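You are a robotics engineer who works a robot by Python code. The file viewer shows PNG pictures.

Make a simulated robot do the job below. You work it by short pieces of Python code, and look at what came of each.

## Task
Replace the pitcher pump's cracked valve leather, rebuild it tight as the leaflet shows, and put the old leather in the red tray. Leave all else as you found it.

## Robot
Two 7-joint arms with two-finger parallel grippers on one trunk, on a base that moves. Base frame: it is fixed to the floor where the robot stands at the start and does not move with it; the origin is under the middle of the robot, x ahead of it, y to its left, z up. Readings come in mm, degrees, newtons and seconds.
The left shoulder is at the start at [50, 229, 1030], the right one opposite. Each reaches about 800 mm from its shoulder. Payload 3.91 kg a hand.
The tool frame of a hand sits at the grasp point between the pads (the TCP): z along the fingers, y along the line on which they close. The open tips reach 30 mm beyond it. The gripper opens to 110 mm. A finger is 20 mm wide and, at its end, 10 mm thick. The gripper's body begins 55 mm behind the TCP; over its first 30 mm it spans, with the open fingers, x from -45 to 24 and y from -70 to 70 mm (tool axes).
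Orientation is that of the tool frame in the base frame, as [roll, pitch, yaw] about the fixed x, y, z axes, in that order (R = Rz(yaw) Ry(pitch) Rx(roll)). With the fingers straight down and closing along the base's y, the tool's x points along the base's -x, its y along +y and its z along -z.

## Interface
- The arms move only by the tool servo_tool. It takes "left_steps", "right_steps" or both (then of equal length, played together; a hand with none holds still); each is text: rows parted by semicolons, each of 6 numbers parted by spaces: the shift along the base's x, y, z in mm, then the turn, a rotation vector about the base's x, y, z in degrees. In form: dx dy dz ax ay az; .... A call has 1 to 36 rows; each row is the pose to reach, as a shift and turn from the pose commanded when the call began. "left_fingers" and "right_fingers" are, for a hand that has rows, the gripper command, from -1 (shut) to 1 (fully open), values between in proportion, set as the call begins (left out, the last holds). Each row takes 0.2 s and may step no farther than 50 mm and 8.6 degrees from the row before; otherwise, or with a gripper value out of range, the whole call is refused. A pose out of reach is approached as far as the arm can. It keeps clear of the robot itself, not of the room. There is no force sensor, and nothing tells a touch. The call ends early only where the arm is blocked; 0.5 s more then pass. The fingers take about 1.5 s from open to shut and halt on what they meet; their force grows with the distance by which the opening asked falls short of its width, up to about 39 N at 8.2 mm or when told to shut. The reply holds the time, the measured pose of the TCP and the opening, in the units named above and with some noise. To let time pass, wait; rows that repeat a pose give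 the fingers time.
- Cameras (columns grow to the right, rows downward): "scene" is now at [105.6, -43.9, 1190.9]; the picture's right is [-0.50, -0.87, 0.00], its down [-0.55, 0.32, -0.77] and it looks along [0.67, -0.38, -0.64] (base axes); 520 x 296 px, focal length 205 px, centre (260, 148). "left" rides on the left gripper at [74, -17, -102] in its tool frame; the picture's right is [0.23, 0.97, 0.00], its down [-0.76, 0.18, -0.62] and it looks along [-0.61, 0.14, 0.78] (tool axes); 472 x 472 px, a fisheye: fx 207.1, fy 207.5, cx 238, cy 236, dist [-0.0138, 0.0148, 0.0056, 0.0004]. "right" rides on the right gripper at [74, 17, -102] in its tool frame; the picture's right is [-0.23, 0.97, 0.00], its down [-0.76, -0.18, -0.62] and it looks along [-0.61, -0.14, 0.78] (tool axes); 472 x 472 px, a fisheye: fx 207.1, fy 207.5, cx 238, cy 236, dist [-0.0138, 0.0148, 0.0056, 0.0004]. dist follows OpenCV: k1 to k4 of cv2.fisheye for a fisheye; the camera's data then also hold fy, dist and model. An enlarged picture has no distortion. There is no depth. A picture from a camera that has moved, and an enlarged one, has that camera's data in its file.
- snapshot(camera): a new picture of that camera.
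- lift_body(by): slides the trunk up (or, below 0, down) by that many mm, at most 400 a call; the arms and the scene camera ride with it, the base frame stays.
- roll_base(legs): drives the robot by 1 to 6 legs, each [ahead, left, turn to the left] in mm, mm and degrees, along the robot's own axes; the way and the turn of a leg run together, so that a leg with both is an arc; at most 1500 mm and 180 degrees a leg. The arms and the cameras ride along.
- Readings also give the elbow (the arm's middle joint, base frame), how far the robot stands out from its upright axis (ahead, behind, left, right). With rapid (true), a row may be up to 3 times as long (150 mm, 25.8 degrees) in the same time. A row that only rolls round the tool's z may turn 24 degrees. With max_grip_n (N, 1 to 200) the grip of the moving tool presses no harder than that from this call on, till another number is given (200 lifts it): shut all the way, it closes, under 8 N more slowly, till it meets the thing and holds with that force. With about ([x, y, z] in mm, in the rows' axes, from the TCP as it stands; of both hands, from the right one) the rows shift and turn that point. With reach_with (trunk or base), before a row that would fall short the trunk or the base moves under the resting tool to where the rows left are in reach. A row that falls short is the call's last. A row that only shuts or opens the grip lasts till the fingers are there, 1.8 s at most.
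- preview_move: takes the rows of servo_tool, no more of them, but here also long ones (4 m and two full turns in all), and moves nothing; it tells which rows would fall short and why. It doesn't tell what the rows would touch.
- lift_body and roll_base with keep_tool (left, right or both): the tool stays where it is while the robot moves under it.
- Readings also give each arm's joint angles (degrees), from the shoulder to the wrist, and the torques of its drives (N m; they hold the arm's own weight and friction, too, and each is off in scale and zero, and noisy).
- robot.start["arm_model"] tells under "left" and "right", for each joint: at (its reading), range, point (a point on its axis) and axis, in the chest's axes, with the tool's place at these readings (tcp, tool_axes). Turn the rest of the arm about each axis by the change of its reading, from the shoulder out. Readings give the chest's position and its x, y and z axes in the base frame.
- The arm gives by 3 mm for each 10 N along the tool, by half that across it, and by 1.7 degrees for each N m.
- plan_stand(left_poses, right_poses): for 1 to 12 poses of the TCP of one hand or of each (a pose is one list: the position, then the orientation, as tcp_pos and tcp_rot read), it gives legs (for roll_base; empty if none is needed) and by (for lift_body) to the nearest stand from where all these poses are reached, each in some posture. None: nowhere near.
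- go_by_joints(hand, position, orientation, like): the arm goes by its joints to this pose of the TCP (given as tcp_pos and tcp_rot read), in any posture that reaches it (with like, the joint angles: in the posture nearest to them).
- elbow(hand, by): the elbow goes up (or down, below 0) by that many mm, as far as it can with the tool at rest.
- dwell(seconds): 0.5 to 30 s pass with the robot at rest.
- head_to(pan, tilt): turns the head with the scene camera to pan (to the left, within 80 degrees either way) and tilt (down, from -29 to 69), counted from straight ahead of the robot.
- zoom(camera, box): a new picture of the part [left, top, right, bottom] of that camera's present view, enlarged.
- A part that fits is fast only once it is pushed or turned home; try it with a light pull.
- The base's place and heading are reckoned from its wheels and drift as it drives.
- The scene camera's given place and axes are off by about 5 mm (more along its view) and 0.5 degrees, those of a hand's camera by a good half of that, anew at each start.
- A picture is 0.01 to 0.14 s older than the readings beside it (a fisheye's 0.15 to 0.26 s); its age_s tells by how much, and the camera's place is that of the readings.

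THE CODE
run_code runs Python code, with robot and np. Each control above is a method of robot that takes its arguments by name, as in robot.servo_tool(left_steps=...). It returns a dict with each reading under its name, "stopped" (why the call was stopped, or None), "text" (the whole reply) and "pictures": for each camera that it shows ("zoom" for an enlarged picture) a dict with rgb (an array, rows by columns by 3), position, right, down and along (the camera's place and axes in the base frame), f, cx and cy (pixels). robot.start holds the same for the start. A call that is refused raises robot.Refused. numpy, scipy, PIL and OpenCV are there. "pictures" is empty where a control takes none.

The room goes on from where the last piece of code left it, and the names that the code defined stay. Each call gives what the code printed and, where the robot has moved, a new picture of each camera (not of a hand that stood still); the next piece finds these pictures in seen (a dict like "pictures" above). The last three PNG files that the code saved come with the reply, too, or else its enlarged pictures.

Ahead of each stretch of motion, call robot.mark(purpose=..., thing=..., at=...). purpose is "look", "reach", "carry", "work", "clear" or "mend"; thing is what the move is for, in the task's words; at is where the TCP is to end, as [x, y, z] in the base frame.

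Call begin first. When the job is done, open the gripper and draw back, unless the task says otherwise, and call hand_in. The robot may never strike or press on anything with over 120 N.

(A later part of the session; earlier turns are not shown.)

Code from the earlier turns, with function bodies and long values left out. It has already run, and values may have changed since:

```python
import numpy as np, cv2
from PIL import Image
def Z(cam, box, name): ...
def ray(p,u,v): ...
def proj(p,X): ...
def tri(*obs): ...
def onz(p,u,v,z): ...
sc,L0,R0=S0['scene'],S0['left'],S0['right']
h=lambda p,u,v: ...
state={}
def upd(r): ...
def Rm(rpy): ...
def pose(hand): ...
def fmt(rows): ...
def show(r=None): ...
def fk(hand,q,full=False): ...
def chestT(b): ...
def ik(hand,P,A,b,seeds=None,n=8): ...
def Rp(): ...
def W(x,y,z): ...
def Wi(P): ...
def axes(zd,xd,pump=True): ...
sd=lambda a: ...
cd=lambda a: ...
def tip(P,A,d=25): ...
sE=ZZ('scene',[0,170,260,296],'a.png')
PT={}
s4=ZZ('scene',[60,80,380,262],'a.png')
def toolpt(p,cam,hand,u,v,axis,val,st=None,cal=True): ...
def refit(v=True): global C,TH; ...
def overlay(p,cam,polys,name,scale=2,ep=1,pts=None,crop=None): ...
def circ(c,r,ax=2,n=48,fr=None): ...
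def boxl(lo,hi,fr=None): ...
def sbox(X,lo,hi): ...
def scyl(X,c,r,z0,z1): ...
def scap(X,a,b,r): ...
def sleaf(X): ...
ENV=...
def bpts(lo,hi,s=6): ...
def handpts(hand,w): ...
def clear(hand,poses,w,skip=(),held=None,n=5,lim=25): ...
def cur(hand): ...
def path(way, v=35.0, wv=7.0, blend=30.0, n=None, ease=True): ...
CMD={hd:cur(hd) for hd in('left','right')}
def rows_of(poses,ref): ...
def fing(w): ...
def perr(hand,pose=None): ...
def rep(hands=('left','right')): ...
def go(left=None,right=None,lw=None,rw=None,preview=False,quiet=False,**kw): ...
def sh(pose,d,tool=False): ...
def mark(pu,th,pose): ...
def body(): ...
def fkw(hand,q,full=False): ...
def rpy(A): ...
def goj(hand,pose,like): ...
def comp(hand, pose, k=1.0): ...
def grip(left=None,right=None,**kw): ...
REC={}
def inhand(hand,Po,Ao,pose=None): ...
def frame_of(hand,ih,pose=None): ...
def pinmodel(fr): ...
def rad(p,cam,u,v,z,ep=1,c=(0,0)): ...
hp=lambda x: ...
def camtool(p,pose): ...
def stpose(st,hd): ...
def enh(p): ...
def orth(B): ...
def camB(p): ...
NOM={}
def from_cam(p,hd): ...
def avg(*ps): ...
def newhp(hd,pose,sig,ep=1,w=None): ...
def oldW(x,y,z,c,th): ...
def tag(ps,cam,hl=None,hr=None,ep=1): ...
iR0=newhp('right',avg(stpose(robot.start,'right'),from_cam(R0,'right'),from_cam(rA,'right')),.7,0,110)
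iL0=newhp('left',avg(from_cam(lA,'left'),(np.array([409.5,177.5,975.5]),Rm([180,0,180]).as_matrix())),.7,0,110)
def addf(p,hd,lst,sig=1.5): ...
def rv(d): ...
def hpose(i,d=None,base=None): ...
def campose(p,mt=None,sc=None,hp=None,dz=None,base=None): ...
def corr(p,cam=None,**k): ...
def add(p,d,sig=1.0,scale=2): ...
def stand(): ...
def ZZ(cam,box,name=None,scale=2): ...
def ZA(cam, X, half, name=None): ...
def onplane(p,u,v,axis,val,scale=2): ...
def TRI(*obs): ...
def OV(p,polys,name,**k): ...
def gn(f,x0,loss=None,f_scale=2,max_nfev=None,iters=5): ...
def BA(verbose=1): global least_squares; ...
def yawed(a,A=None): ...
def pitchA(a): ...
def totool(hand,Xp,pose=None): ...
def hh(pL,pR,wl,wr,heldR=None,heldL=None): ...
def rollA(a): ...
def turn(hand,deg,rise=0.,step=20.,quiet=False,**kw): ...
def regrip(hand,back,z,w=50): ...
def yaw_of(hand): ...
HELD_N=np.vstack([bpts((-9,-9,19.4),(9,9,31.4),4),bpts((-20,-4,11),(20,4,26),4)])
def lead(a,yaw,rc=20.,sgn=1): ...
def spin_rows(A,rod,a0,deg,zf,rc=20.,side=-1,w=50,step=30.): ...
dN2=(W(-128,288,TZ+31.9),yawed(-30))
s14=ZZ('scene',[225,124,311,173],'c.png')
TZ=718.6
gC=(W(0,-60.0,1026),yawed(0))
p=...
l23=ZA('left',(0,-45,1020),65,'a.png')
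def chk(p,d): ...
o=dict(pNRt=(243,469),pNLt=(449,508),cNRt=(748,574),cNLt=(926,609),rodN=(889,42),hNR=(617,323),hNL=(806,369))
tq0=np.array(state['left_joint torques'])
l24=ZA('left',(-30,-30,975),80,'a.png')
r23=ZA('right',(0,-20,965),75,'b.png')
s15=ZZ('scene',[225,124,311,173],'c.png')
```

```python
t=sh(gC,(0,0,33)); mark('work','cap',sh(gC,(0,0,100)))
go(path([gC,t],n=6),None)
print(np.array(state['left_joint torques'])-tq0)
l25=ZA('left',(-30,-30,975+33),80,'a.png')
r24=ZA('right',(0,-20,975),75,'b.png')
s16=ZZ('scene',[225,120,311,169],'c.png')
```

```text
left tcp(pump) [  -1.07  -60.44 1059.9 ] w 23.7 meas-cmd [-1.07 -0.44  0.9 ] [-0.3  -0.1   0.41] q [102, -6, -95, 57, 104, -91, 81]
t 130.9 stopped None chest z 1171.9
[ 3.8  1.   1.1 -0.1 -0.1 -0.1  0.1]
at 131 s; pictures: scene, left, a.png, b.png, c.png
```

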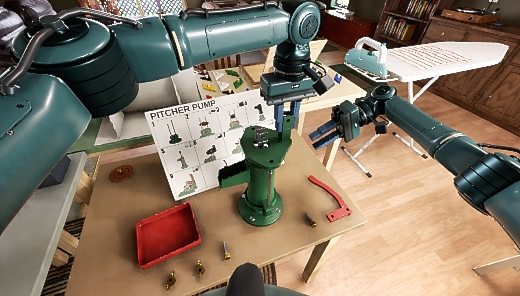

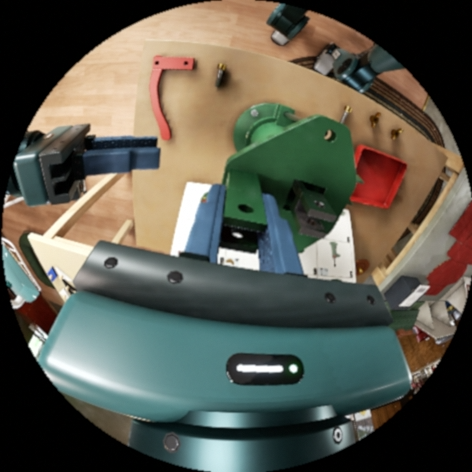

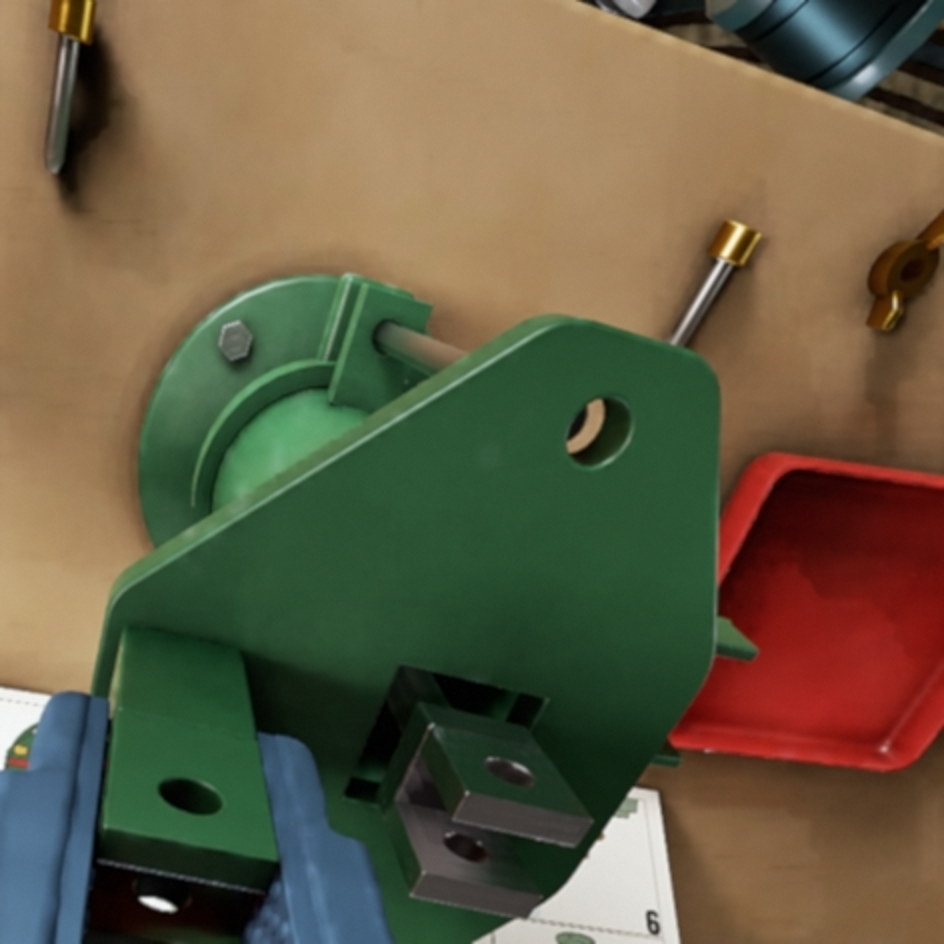

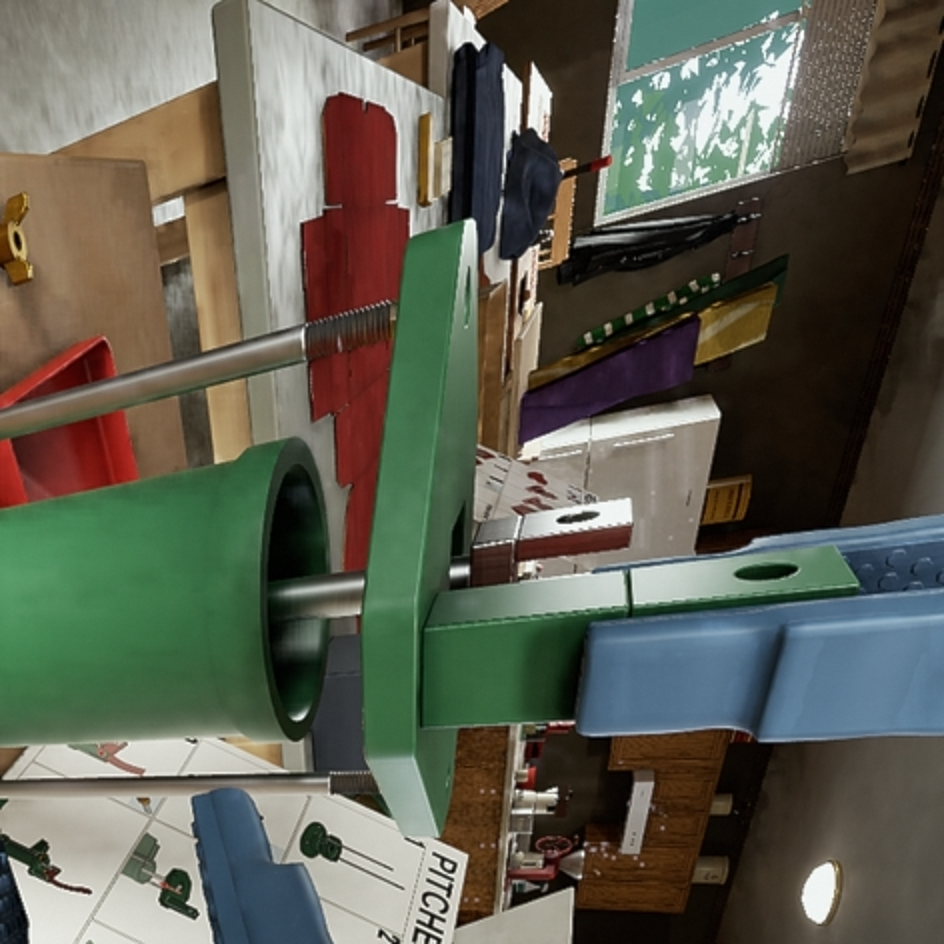

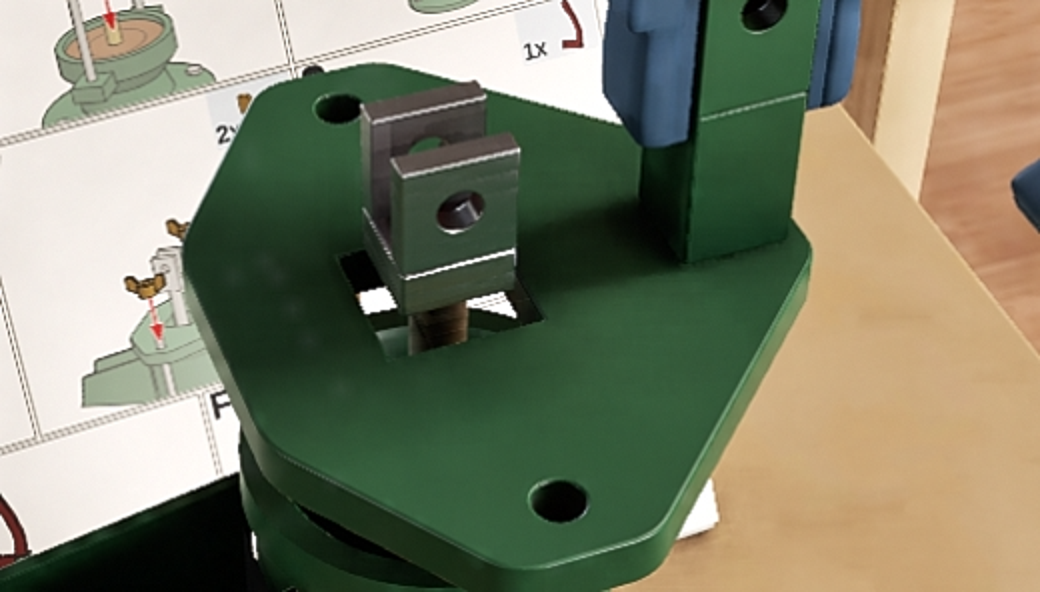

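```python
REC['cap_imgs']=(l24,l25,r23,r24,s15,s16)
def poly_pts(poly,z0,z1,s=6):
    out=[]
    for a,b in zip(poly,poly[1:]+poly[:1]):
        for t in np.linspace(0,1,int(np.linalg.norm(np.subtract(a,b))/s)+2): 
            q=np.array(a)*(1-t)+np.array(b)*t; out+=[[q[0],q[1],z0],[q[0],q[1],z1]]
    return np.array(out)
CAPP=[(-76,-16),(-15,-76),(15,-76),(76,-16),(76,16),(32,46),(-32,46),(-76,16)]
HELD_C=totool('left',np.vstack([poly_pts(CAPP,953.3,965.6),poly_pts([(-16,-16),(16,-16),(16,16),(-16,16)],953.3,965.6),poly_pts([(-40,-30),(40,-30),(40,30),(-40,30)],953.3,965.6)]),gC)
for k in('cap','post'): ENV.pop(k,None)
ENV['clevis']=lambda X:np.minimum(sbox(X,(-11.3,-12,1002),(11.3,12,1038)),scyl(X,(0,0),6,900,1002))
ENV['barrel']=lambda X:np.minimum(scyl(X,(0,0),41,780,953.3),scyl(X,(0,0),44,940,953.3))
dC=(W(-20,405,TZ+73.0),yawed(0))
up=sh(gC,(0,0,104))
pL=path([CMD['left'],up],n=7,ease=True)[:-1]
pL+=path([pL[-1],sh(gC,(0,0,112)),(W(-25,140,1125),yawed(0)),(W(-25,380,1000),yawed(0)),sh(dC,(0,0,80)),sh(dC,(0,0,8))],blend=14,v=40)
pL+=path([pL[-1],dC],n=3,ease=False)
print(len(pL),clear('left',pL,24,held=HELD_C,n=8,lim=35))
gP=(W(0,0,1033),yawed(0))
pR=[CMD['right']]*7+path([CMD['right'],(W(-5,-150,1060),rollA(35)),(W(0,-50,1105),rollA(5)),sh(gP,(0,0,68)),sh(gP,(0,0,46))],blend=22,wv=7)
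print(len(pR),clear('right',pR+[gP],38),hh(pL,pR,24,38,heldL=HELD_C))
go(pL,pR+[gP],preview=True)
```

```text
29 [('held/table', 0.3, 28), ('held/clevis', 4.0, 0), ('held/rods', 14.1, 0), ('held/tray', 17.0, 24), ('finger/tray', 18.6, 28), ('finger/clevis', 26.0, 0)]
20 [('finger/clevis', 7.0, 20)] (np.float64(62.5), 0)
29 rows: every row is in reach
at 131 s; pictures: scene
```

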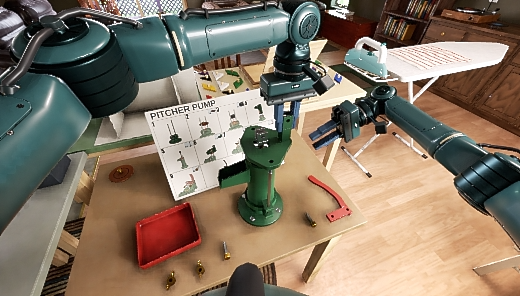

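```python
tag([sE],'scene',iL0,iR0,0); tag([sc],'scene',iL0,iR0,0)
print('grey far corner',TRI((s4,85,236),(sc,157,239)))
print('grey edge',[onplane(s4,u,v,2,z) for z in(820,860) for u,v in[(85,236),(0,420)]])
print('near corner',[onplane(r24,243,0,2,z) for z in (820,860)],[onplane(r24,275,440,2,z) for z in (820,860)])
print('our left edge',[onplane(s4,u,v,2,TZ) for u,v in[(130,277),(50,585)]])
```

```text
grey far corner (array([375. , 541.5, 801.6]), [1.1, 1.1])
grey edge [array([350.3, 528.4, 820. ]), array([120. , 543.6, 820. ]), array([295.7, 497.1, 860. ]), array([ 83.4, 511.1, 860. ])]
near corner [array([-210.3,  470.1,  820. ]), array([-184.1,  326.7,  860. ])] [array([ 14.6, 467.6, 820. ]), array([ -3. , 324.7, 860. ])]
our left edge [array([387.8, 539.2, 718.6]), array([ 15.7, 536.5, 718.6])]
at 131 s; pictures: none, as the robot has not moved
```

```python
ENV['grey']=lambda X:sbox(X,(-230,535,700),(380,1200,803))
dC=(W(-20,401,TZ+73.0),yawed(0))
pL=path([CMD['left'],up],n=7,ease=True)[:-1]
pL+=path([pL[-1],sh(gC,(0,0,112)),(W(-25,140,1125),yawed(0)),(W(-25,380,1000),yawed(0)),sh(dC,(0,0,110)),sh(dC,(0,0,8))],blend=14,v=40)
pL+=path([pL[-1],dC],n=3,ease=False)
print(len(pL),clear('left',pL,24,held=HELD_C,n=8,lim=35))
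mark('carry','cap',dC)
go(pL,pR,rw=38)
l26=ZZ('left',[210,100,370,260],'a.png')
r25=ZA('right',(0,0,1010),65,'b.png')
s17=ZZ('scene',[225,124,311,173],'c.png')
```

```text
29 [('held/table', 0.3, 28), ('held/clevis', 4.0, 0), ('held/tray', 13.0, 25), ('held/rods', 14.1, 0), ('finger/tray', 16.6, 28), ('finger/clevis', 26.0, 0), ('held/grey', 28.0, 22)]
left tcp(pump) [-20.51 402.08 792.3 ] w 23.7 meas-cmd [-0.51  1.08  0.7 ] [-0.1  -0.2   0.11] q [77, 73, -113, 113, 71, -59, 64]
right tcp(pump) [   0.41   -0.48 1078.7 ] w 37.5 meas-cmd [ 0.41 -0.48 -0.3 ] [0.1  0.1  0.01] q [96, 14, -82, 80, 95, -101, 48]
t 137.1 stopped None chest z 1172.9
at 137 s; pictures: scene, right, left, a.png, b.png, c.png
```

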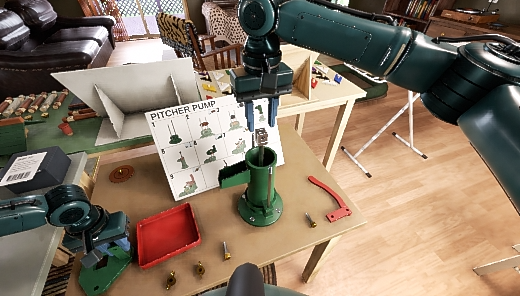

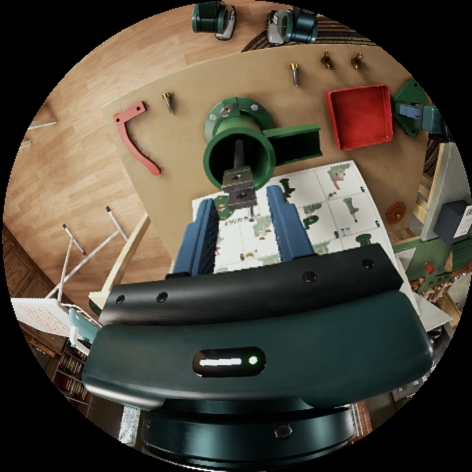

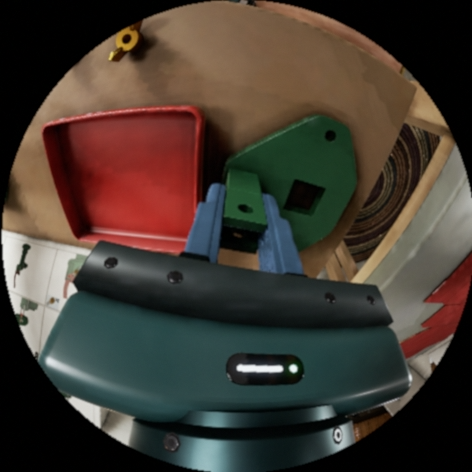

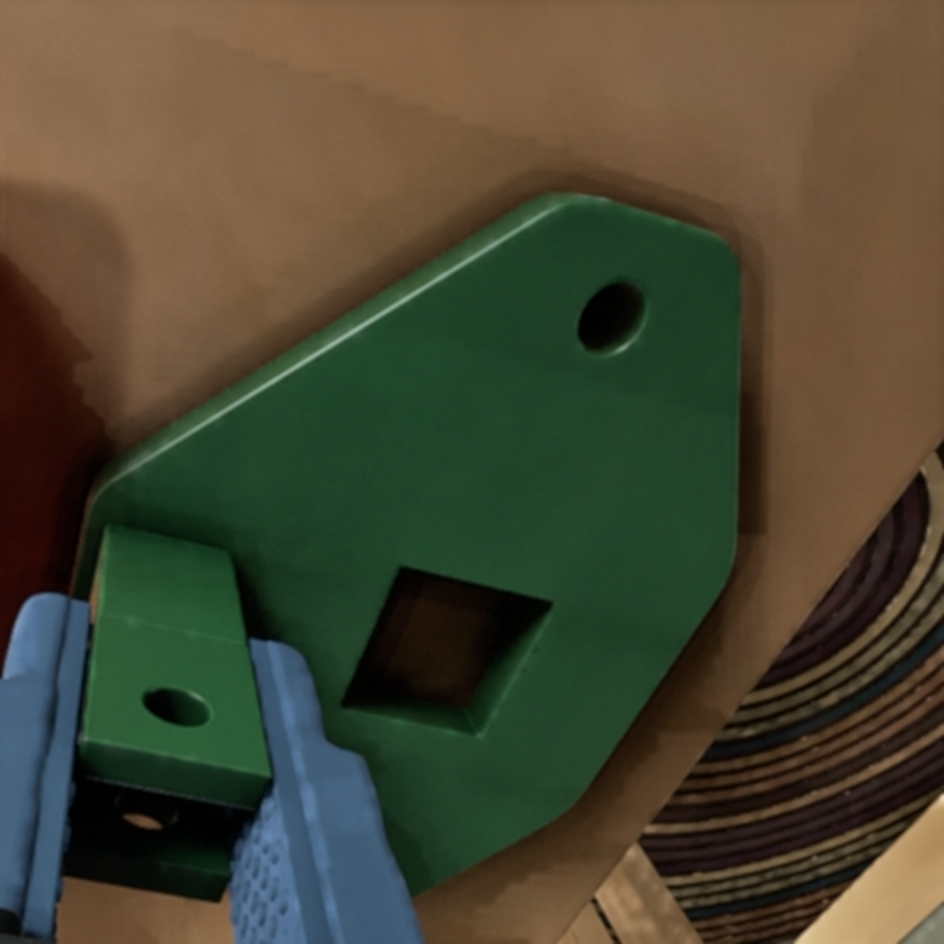

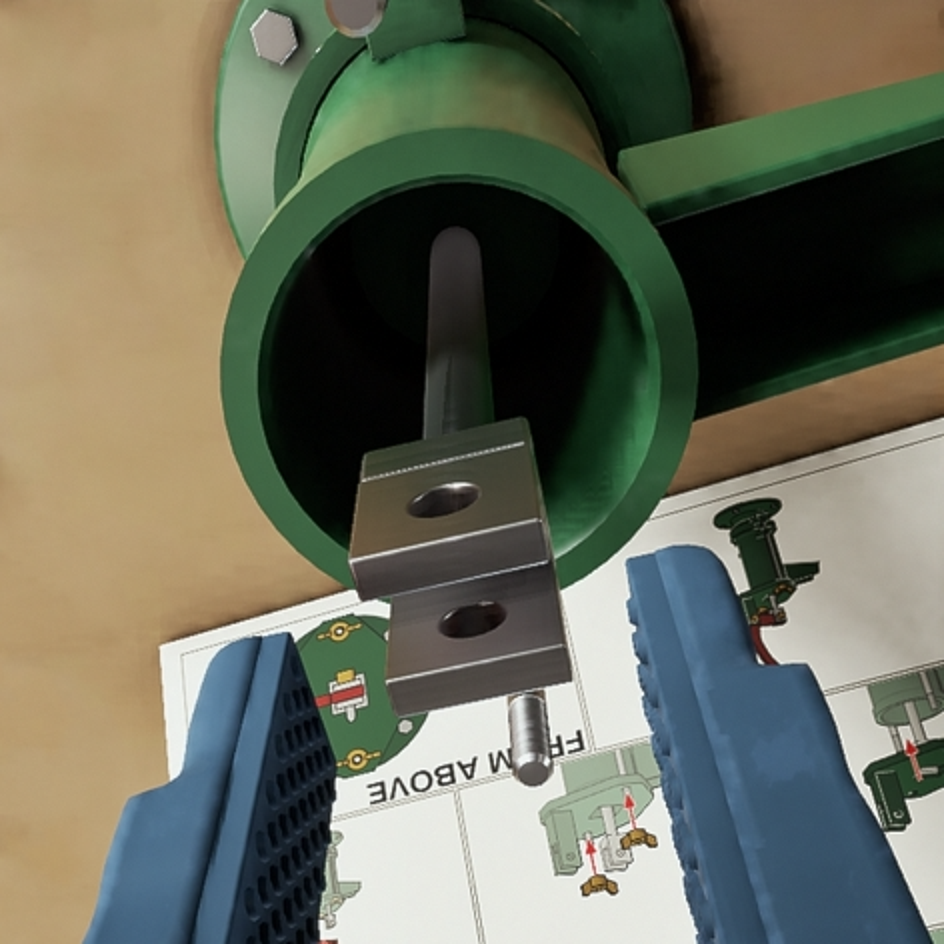

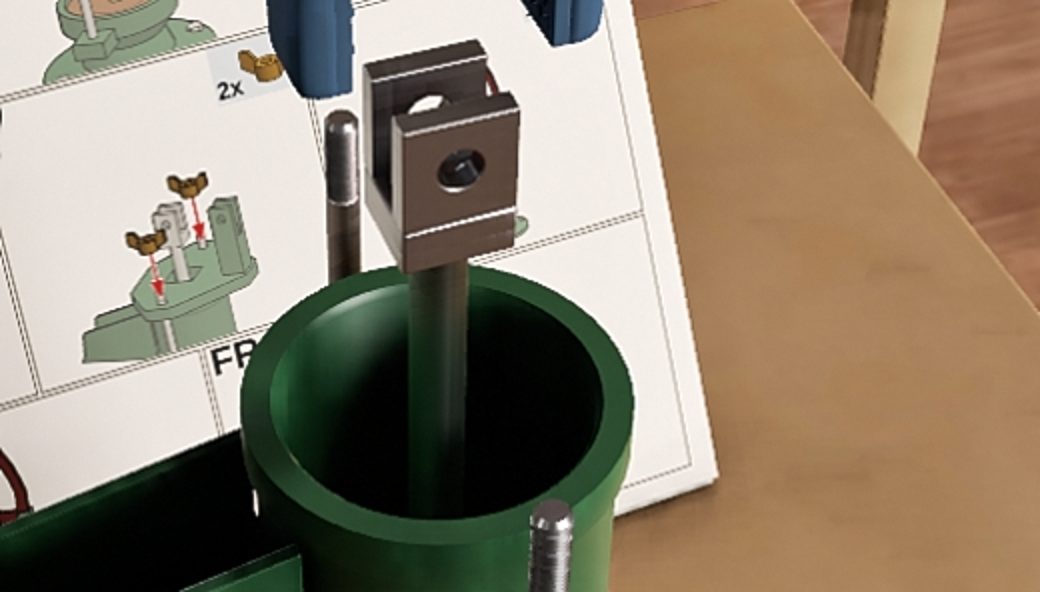

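```python
chk(r25,dict(cNRt=(349,560),cNLt=(542,517),cFRt=(398,716),cFLt=(573,682),rodF=(533,773)))
def fitcirc(p,uv,z):
    X=np.array([onplane(p,u,v,2,z)[:2] for u,v in uv]); A=np.c_[2*X,np.ones(len(X))]; c=np.linalg.lstsq(A,(X**2).sum(1),rcond=None)[0]
    r=np.sqrt(c[2]+c[0]**2+c[1]**2); return c[:2].round(2),round(r,2),round(float(np.std(np.hypot(*(X-c[:2]).T))),2)
for z in (952,954):
    print(z,fitcirc(r25,[(221,365),(459,128),(697,365),(627,540),(290,530),(300,183)],z),fitcirc(r25,[(259,365),(459,174),(661,365),(600,525),(320,520)],z))
    print(z,fitcirc(s17,[(241,400),(634,400),(440,545),(330,283),(545,287)],z),fitcirc(s17,[(270,400),(603,400),(440,519),(380,285)],z))
print('rod foot',onplane(r25,455,250,0,0))
im=np.clip((r25['rgb'].astype(float)/255)**.4*255,0,255).astype(np.uint8); Image.fromarray(im).resize((944,944),Image.BICUBIC).save('a.png')
```

```text
cNRt [-0.6 -1.1]; cNLt [-0.6 -0.4]; cFRt [ 0.  -0.6]; cFLt [ 0.1 -0.2]; rodF [ 0.3 -1.2]; 
952 (array([-0.6, -0.9]), np.float64(42.05), 0.5) (array([ 0. , -0.9]), np.float64(35.68), 0.26)
952 (array([ 1.1, -0.3]), np.float64(42.01), 0.23) (array([ 1.8, -0.6]), np.float64(35.75), 0.16)
954 (array([-1.2, -0.8]), np.float64(41.69), 0.49) (array([-0.6, -0.7]), np.float64(35.37), 0.26)
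954 (array([-0.8,  0.3]), np.float64(41.79), 0.23) (array([-0. ,  0.1]), np.float64(35.56), 0.16)
rod foot [  0.   -1.7 845.8]
at 137 s; pictures: a.png
```

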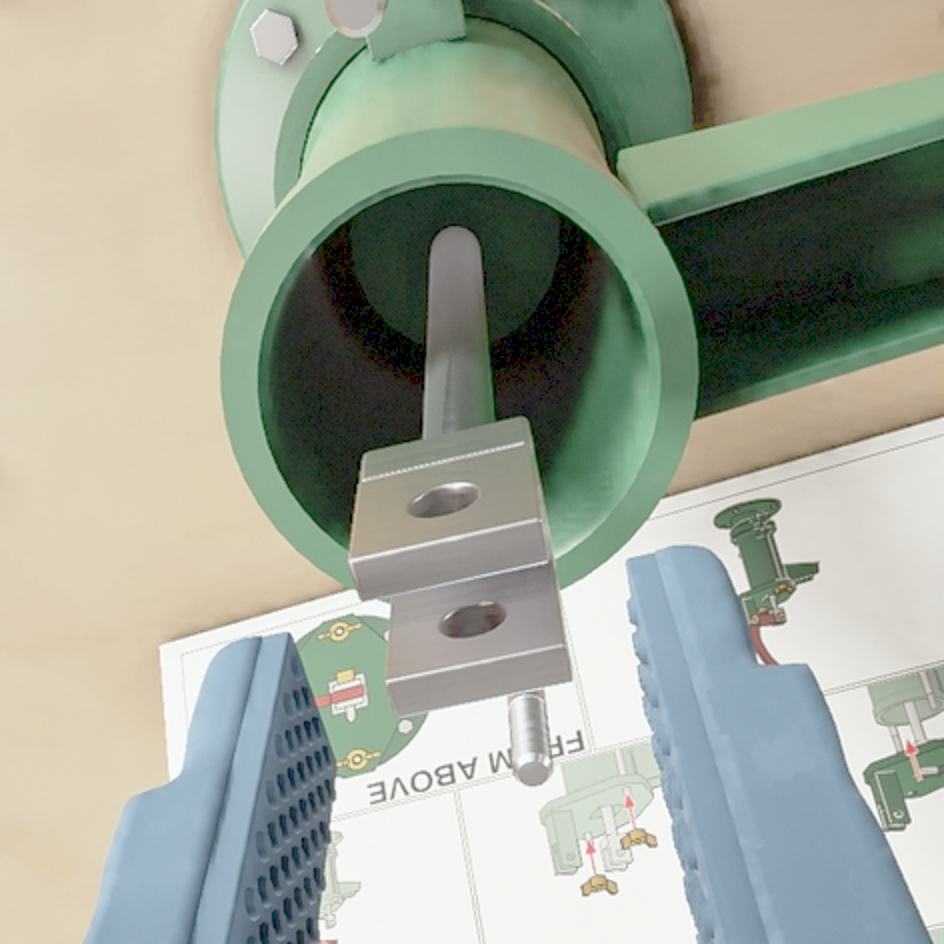

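```python
REC['cap_down']=CMD['left']
def tiltL(a): return axes([0,-sd(a),-cd(a)],[0,cd(a),-sd(a)])   # from the spout side, camera underneath
gP=(W(-0.2,-0.7,1033),yawed(0))
mark('clear','cap',dC)
grip(40,None,quiet=True)
l27=ZZ('left',[210,100,370,260])
waitL=tip(W(0,215,880),tiltL(45),30)
pL=path([CMD['left'],sh(CMD['left'],(0,0,75)),waitL],blend=25,wv=8)
pR=path([CMD['right'],gP],n=5)
ENV['capT']=lambda X:np.minimum(sbox(X,(-96,385,TZ),(56,508,TZ+13)),sbox(X,(-32,389,TZ),(-8,413,TZ+85)))
print(len(pL),clear('left',pL,40,n=8,lim=40))
go(pL,pR+[sh(gP,(0,0,z)) for z in (40,80,120,155)],preview=True)
mark('reach','plunger',gP)
go(pL,pR)
grip(None,0)
REC['plunger_in']=CMD['right']; tq0=np.array(state['right_joint torques'])
s18=ZA('scene',(0,300,950),75)
H=handpts('left',40); P,A=CMD['left']
OV(s18,[],'a.png',pts=[P+A@x for k in('cam',) for x in H[k][::7]]+[P+A@np.array([x,y,z]) for x in(-45,-24,24) for y in(-70,70) for z in(-55,-85,-120)])
r26=ZA('right',(0,0,1010),65,'b.png')
```

```text
17 [('finger/capT', 8.0, 0), ('finger/tray', 26.8, 0)]
17 rows: every row is in reach
left tcp(pump) [ -1.81 236.02 901.6 ] w 40.2 meas-cmd [-1.81 -0.2   0.39] [0.1  0.21 0.1 ] q [80, 71, -105, 114, 112, -33, -50]
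right tcp(pump) [  -0.17   -0.65 1032.5 ] w 37.5 meas-cmd [ 0.03  0.05 -0.5 ] [0.1  0.1  0.01] q [92, 15, -84, 82, 91, -97, 49]
t 141.7 stopped None chest z 1170.9
right tcp(pump) [  -0.26   -0.76 1032.5 ] w 24.0 meas-cmd [-0.06 -0.06 -0.5 ] [0.1  0.1  0.01] q [92, 15, -84, 82, 91, -97, 49]
t 143.1 stopped None chest z 1170.9
at 143 s; pictures: scene, right, left, a.png, b.png
```

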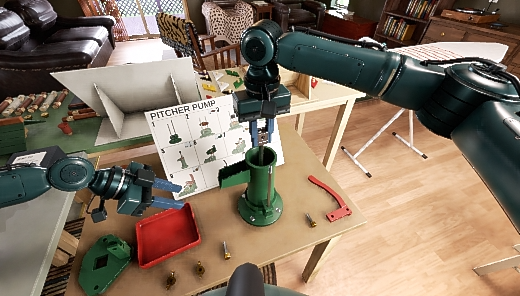

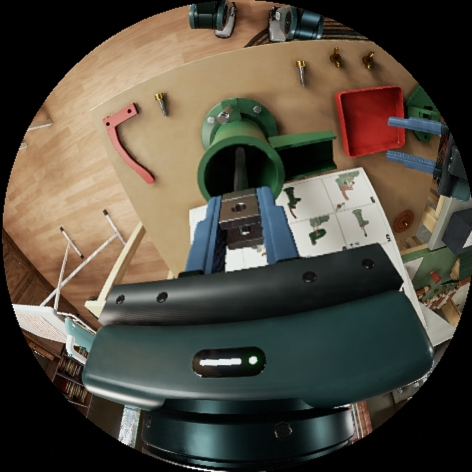

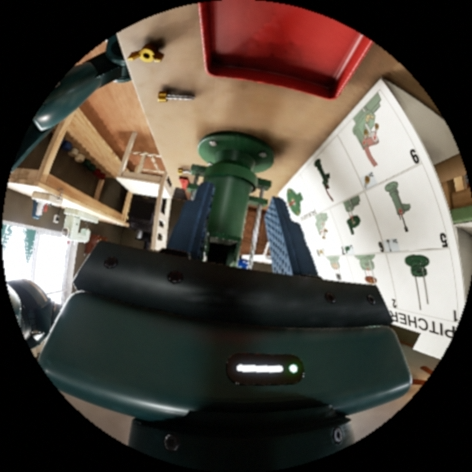

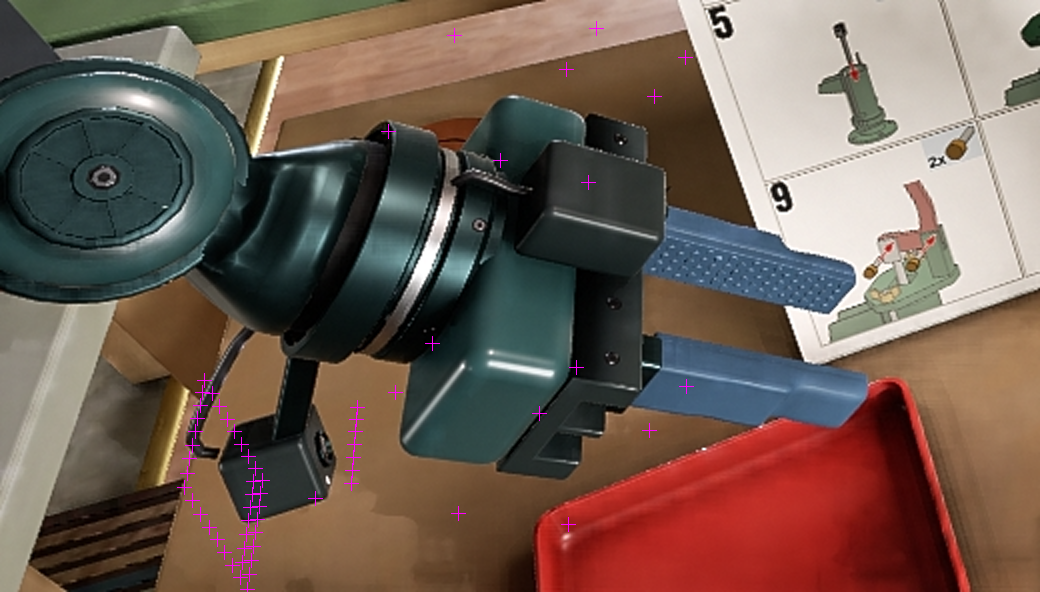

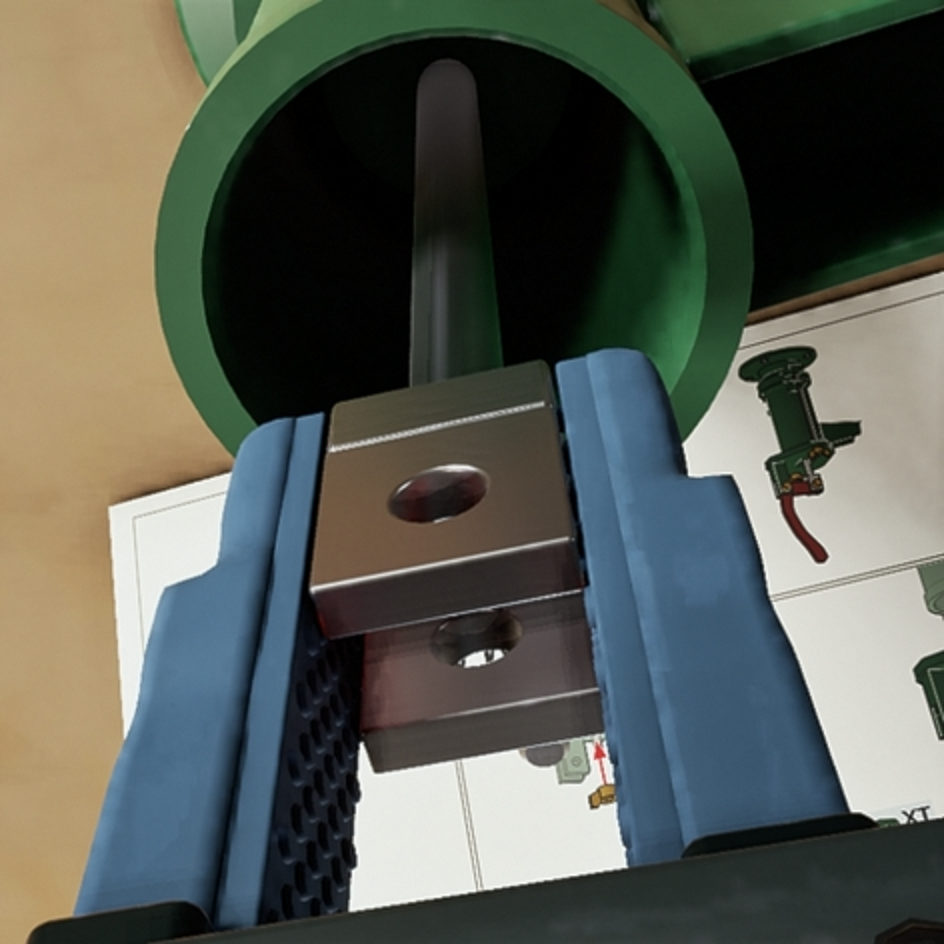

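```python
def handpts(hand,w):
    cy=-17 if hand=='left' else 17
    f=np.vstack([bpts((-10,w/2,0),(10,w/2+10,30),4),bpts((-10,w/2,-55),(10,w/2+17,0),5)]); f=np.vstack([f,f*[1,-1,1]])
    b=np.vstack([bpts((-24,-70,-85),(24,70,-55)),bpts((-46,-22,-100),(-24,22,-55)),bpts((-26,-72,-120),(26,72,-85),8)])
    t=np.linspace(0,2*np.pi,30)
    wr=np.vstack([np.stack([r*np.cos(t),r*np.sin(t),0*t+z],1) for z,r in[(-115,42),(-125,42),(-140,42),(-155,42),(-170,50),(-190,58),(-215,54),(-240,30)]])
    cam=np.array([74,cy,-102])+bpts((-17,-17,-30),(17,17,3))@NOM[hand][1].T
    return dict(finger=f,body=b,wrist=wr,cam=cam)
l28=ZA('left',(0,0,790),45,'a.png')
t=sh(gP,(0,0,25)); mark('work','plunger',sh(gP,(0,0,150)))
go(None,path([gP,t],n=5))
print(np.array(state['right_joint torques'])-tq0)
l29=ZA('left',(0,0,790),45,'b.png')
r27=ZA('right',(0,0,1035),65,'c.png')
```

```text
right tcp(pump) [  -0.02   -1.04 1057.5 ] w 24.0 meas-cmd [ 0.18 -0.34 -0.5 ] [0.1  0.2  0.01] q [94, 14, -82, 81, 93, -100, 49]
t 144.4 stopped None chest z 1170.9
[ 0.5 -0.4  0.4 -0.7 -0.1  0.1 -0. ]
at 144 s; pictures: scene, right, a.png, b.png, c.png
```

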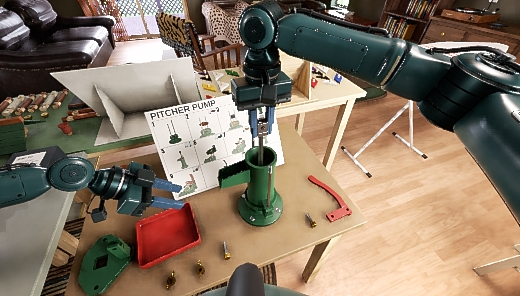

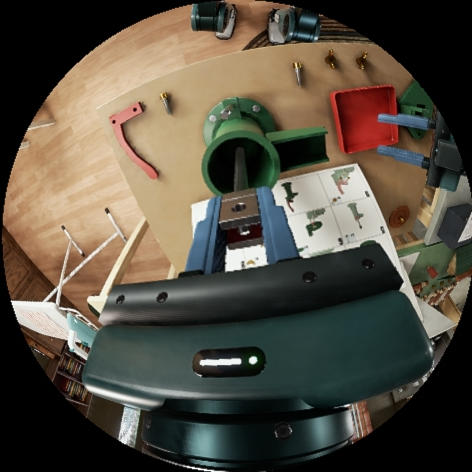

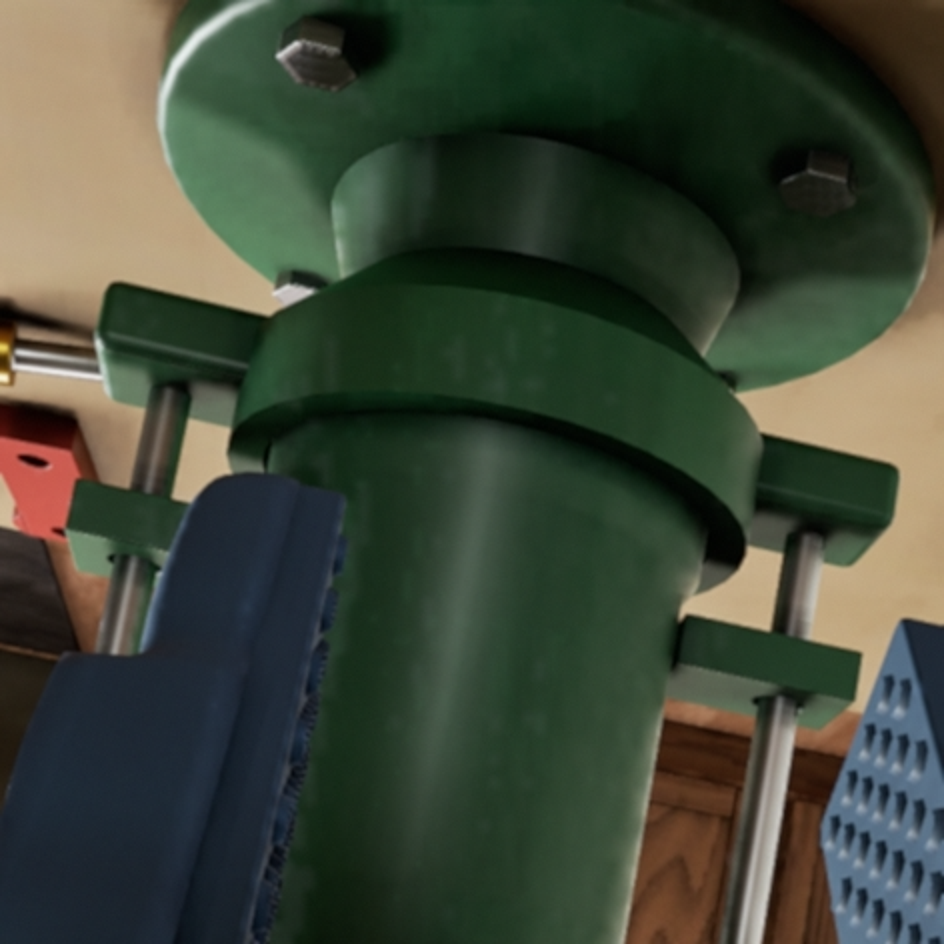

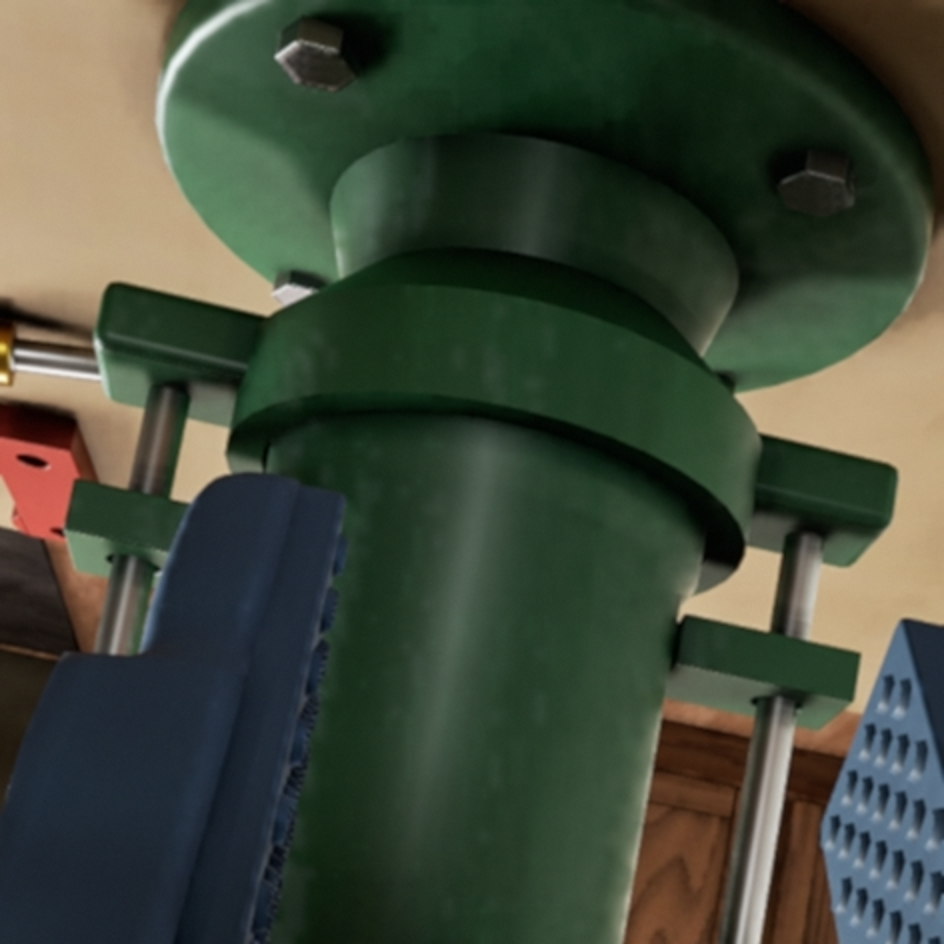

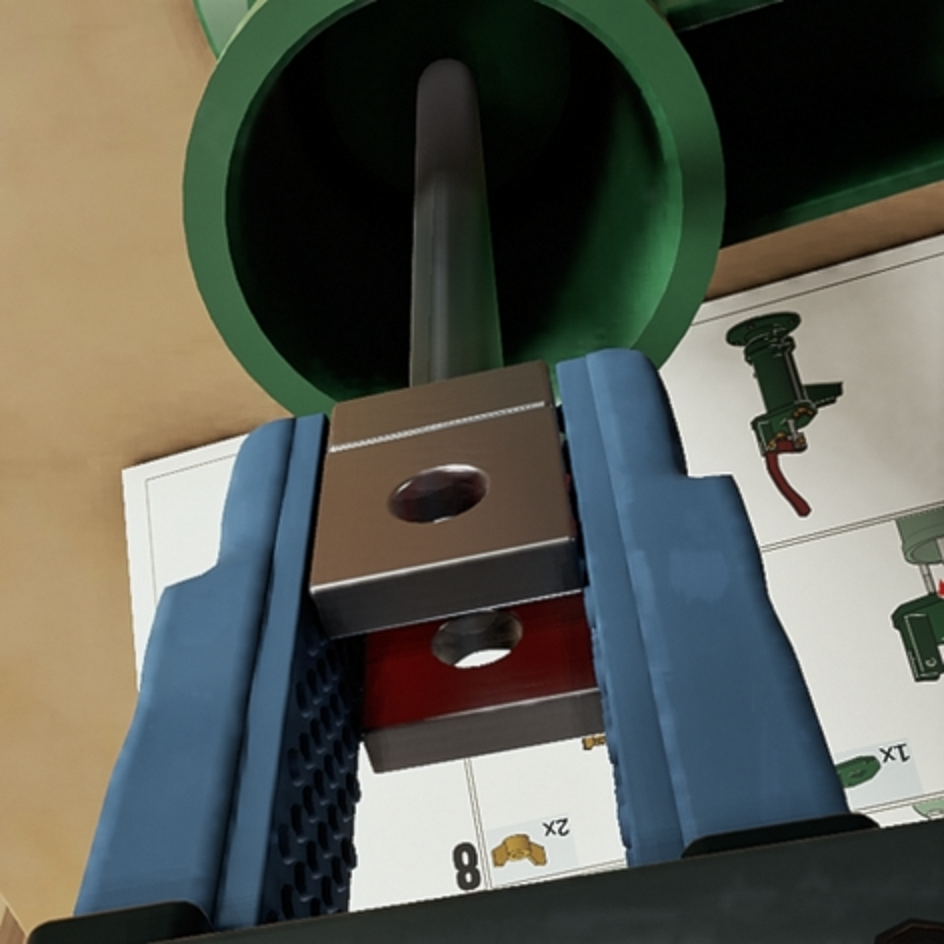

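```python
t=sh(gP,(0,0,155))
go(None,path([CMD['right'],t],n=8))
s19=ZZ('scene',[220,120,306,169],'a.png')
r28=ZZ('right',[190,100,290,200],'b.png')
```

```text
right tcp(pump) [   0.25    0.81 1188.1 ] w 24.0 meas-cmd [0.45 1.51 0.1 ] [0.1  0.   0.11] q [113, 10, -86, 68, 109, -105, 43]
t 146.3 stopped None chest z 1170.5
at 146 s; pictures: scene, right, a.png, b.png
```

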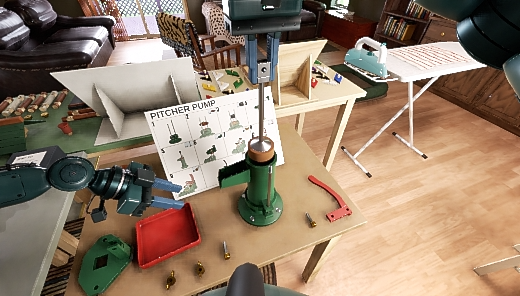

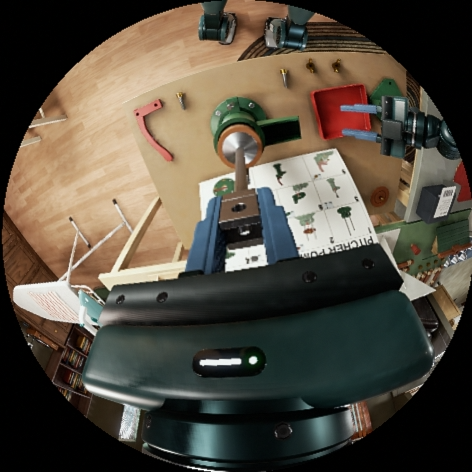

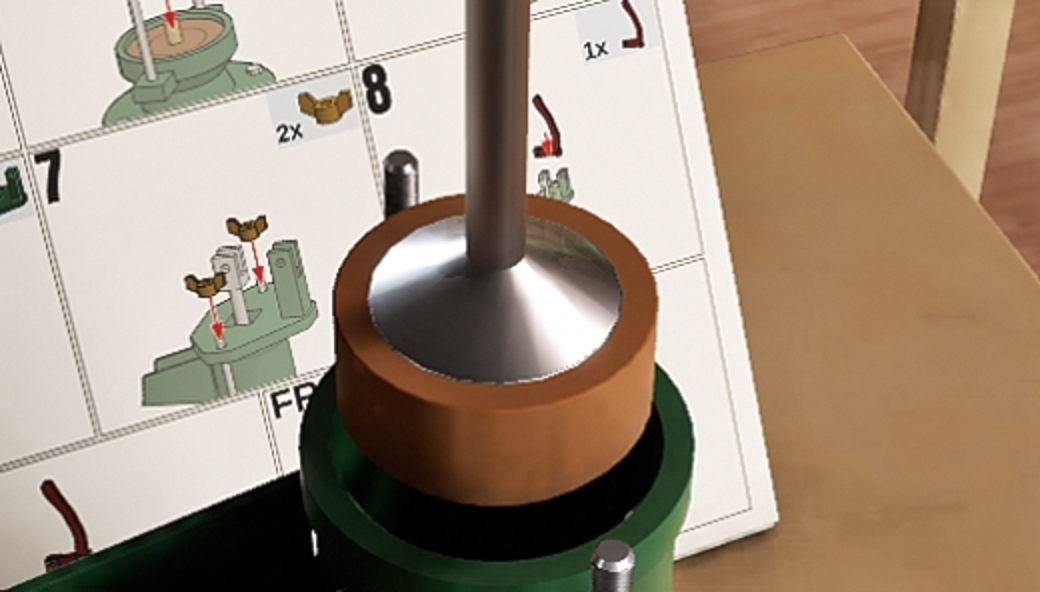

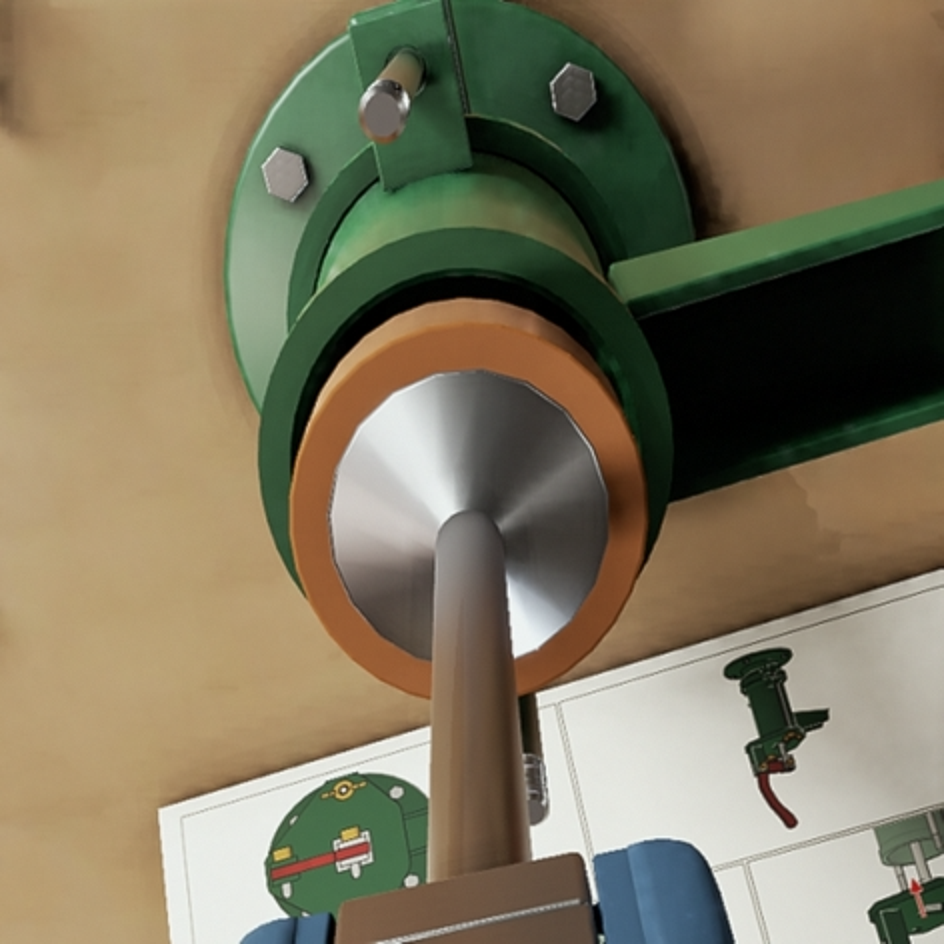

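```python
for z in (988,992,996):
    print(z,fitcirc(s19,[(334,300),(658,300),(495,409),(440,197),(550,199)],z),fitcirc(r28,[(292,520),(470,321),(646,510),(380,680),(570,665)],z))
for z in (960,964,968,972): print(z,fitcirc(s19,[(495,507),(420,496),(570,495),(360,460),(632,458)],z), onplane(r28,478,297,2,z))
l30=ZA('left',(175,165,885),14,'a.png')
s20=ZA('scene',(175,165,885),22,'b.png')
```

```text
988 (array([ 6. , -1.8]), np.float64(33.05), 0.2) (array([ 1.9, -1.7]), np.float64(33.29), 0.32)
992 (array([ 1.9, -0.2]), np.float64(32.66), 0.2) (array([ 0.8, -1.5]), np.float64(32.85), 0.31)
996 (array([-2.2,  1.3]), np.float64(32.27), 0.19) (array([-0.2, -1.2]), np.float64(32.41), 0.31)
960 (array([ 8.6, -2.6]), np.float64(35.86), 0.12) [-30.1   7.7 960. ]
964 (array([ 4.8, -1.1]), np.float64(35.48), 0.11) [-30.6   7.8 964. ]
968 (array([1. , 0.3]), np.float64(35.09), 0.11) [-31.2   7.9 968. ]
972 (array([-2.9,  1.7]), np.float64(34.7), 0.11) [-31.7   8.  972. ]
at 146 s; pictures: a.png, b.png
```

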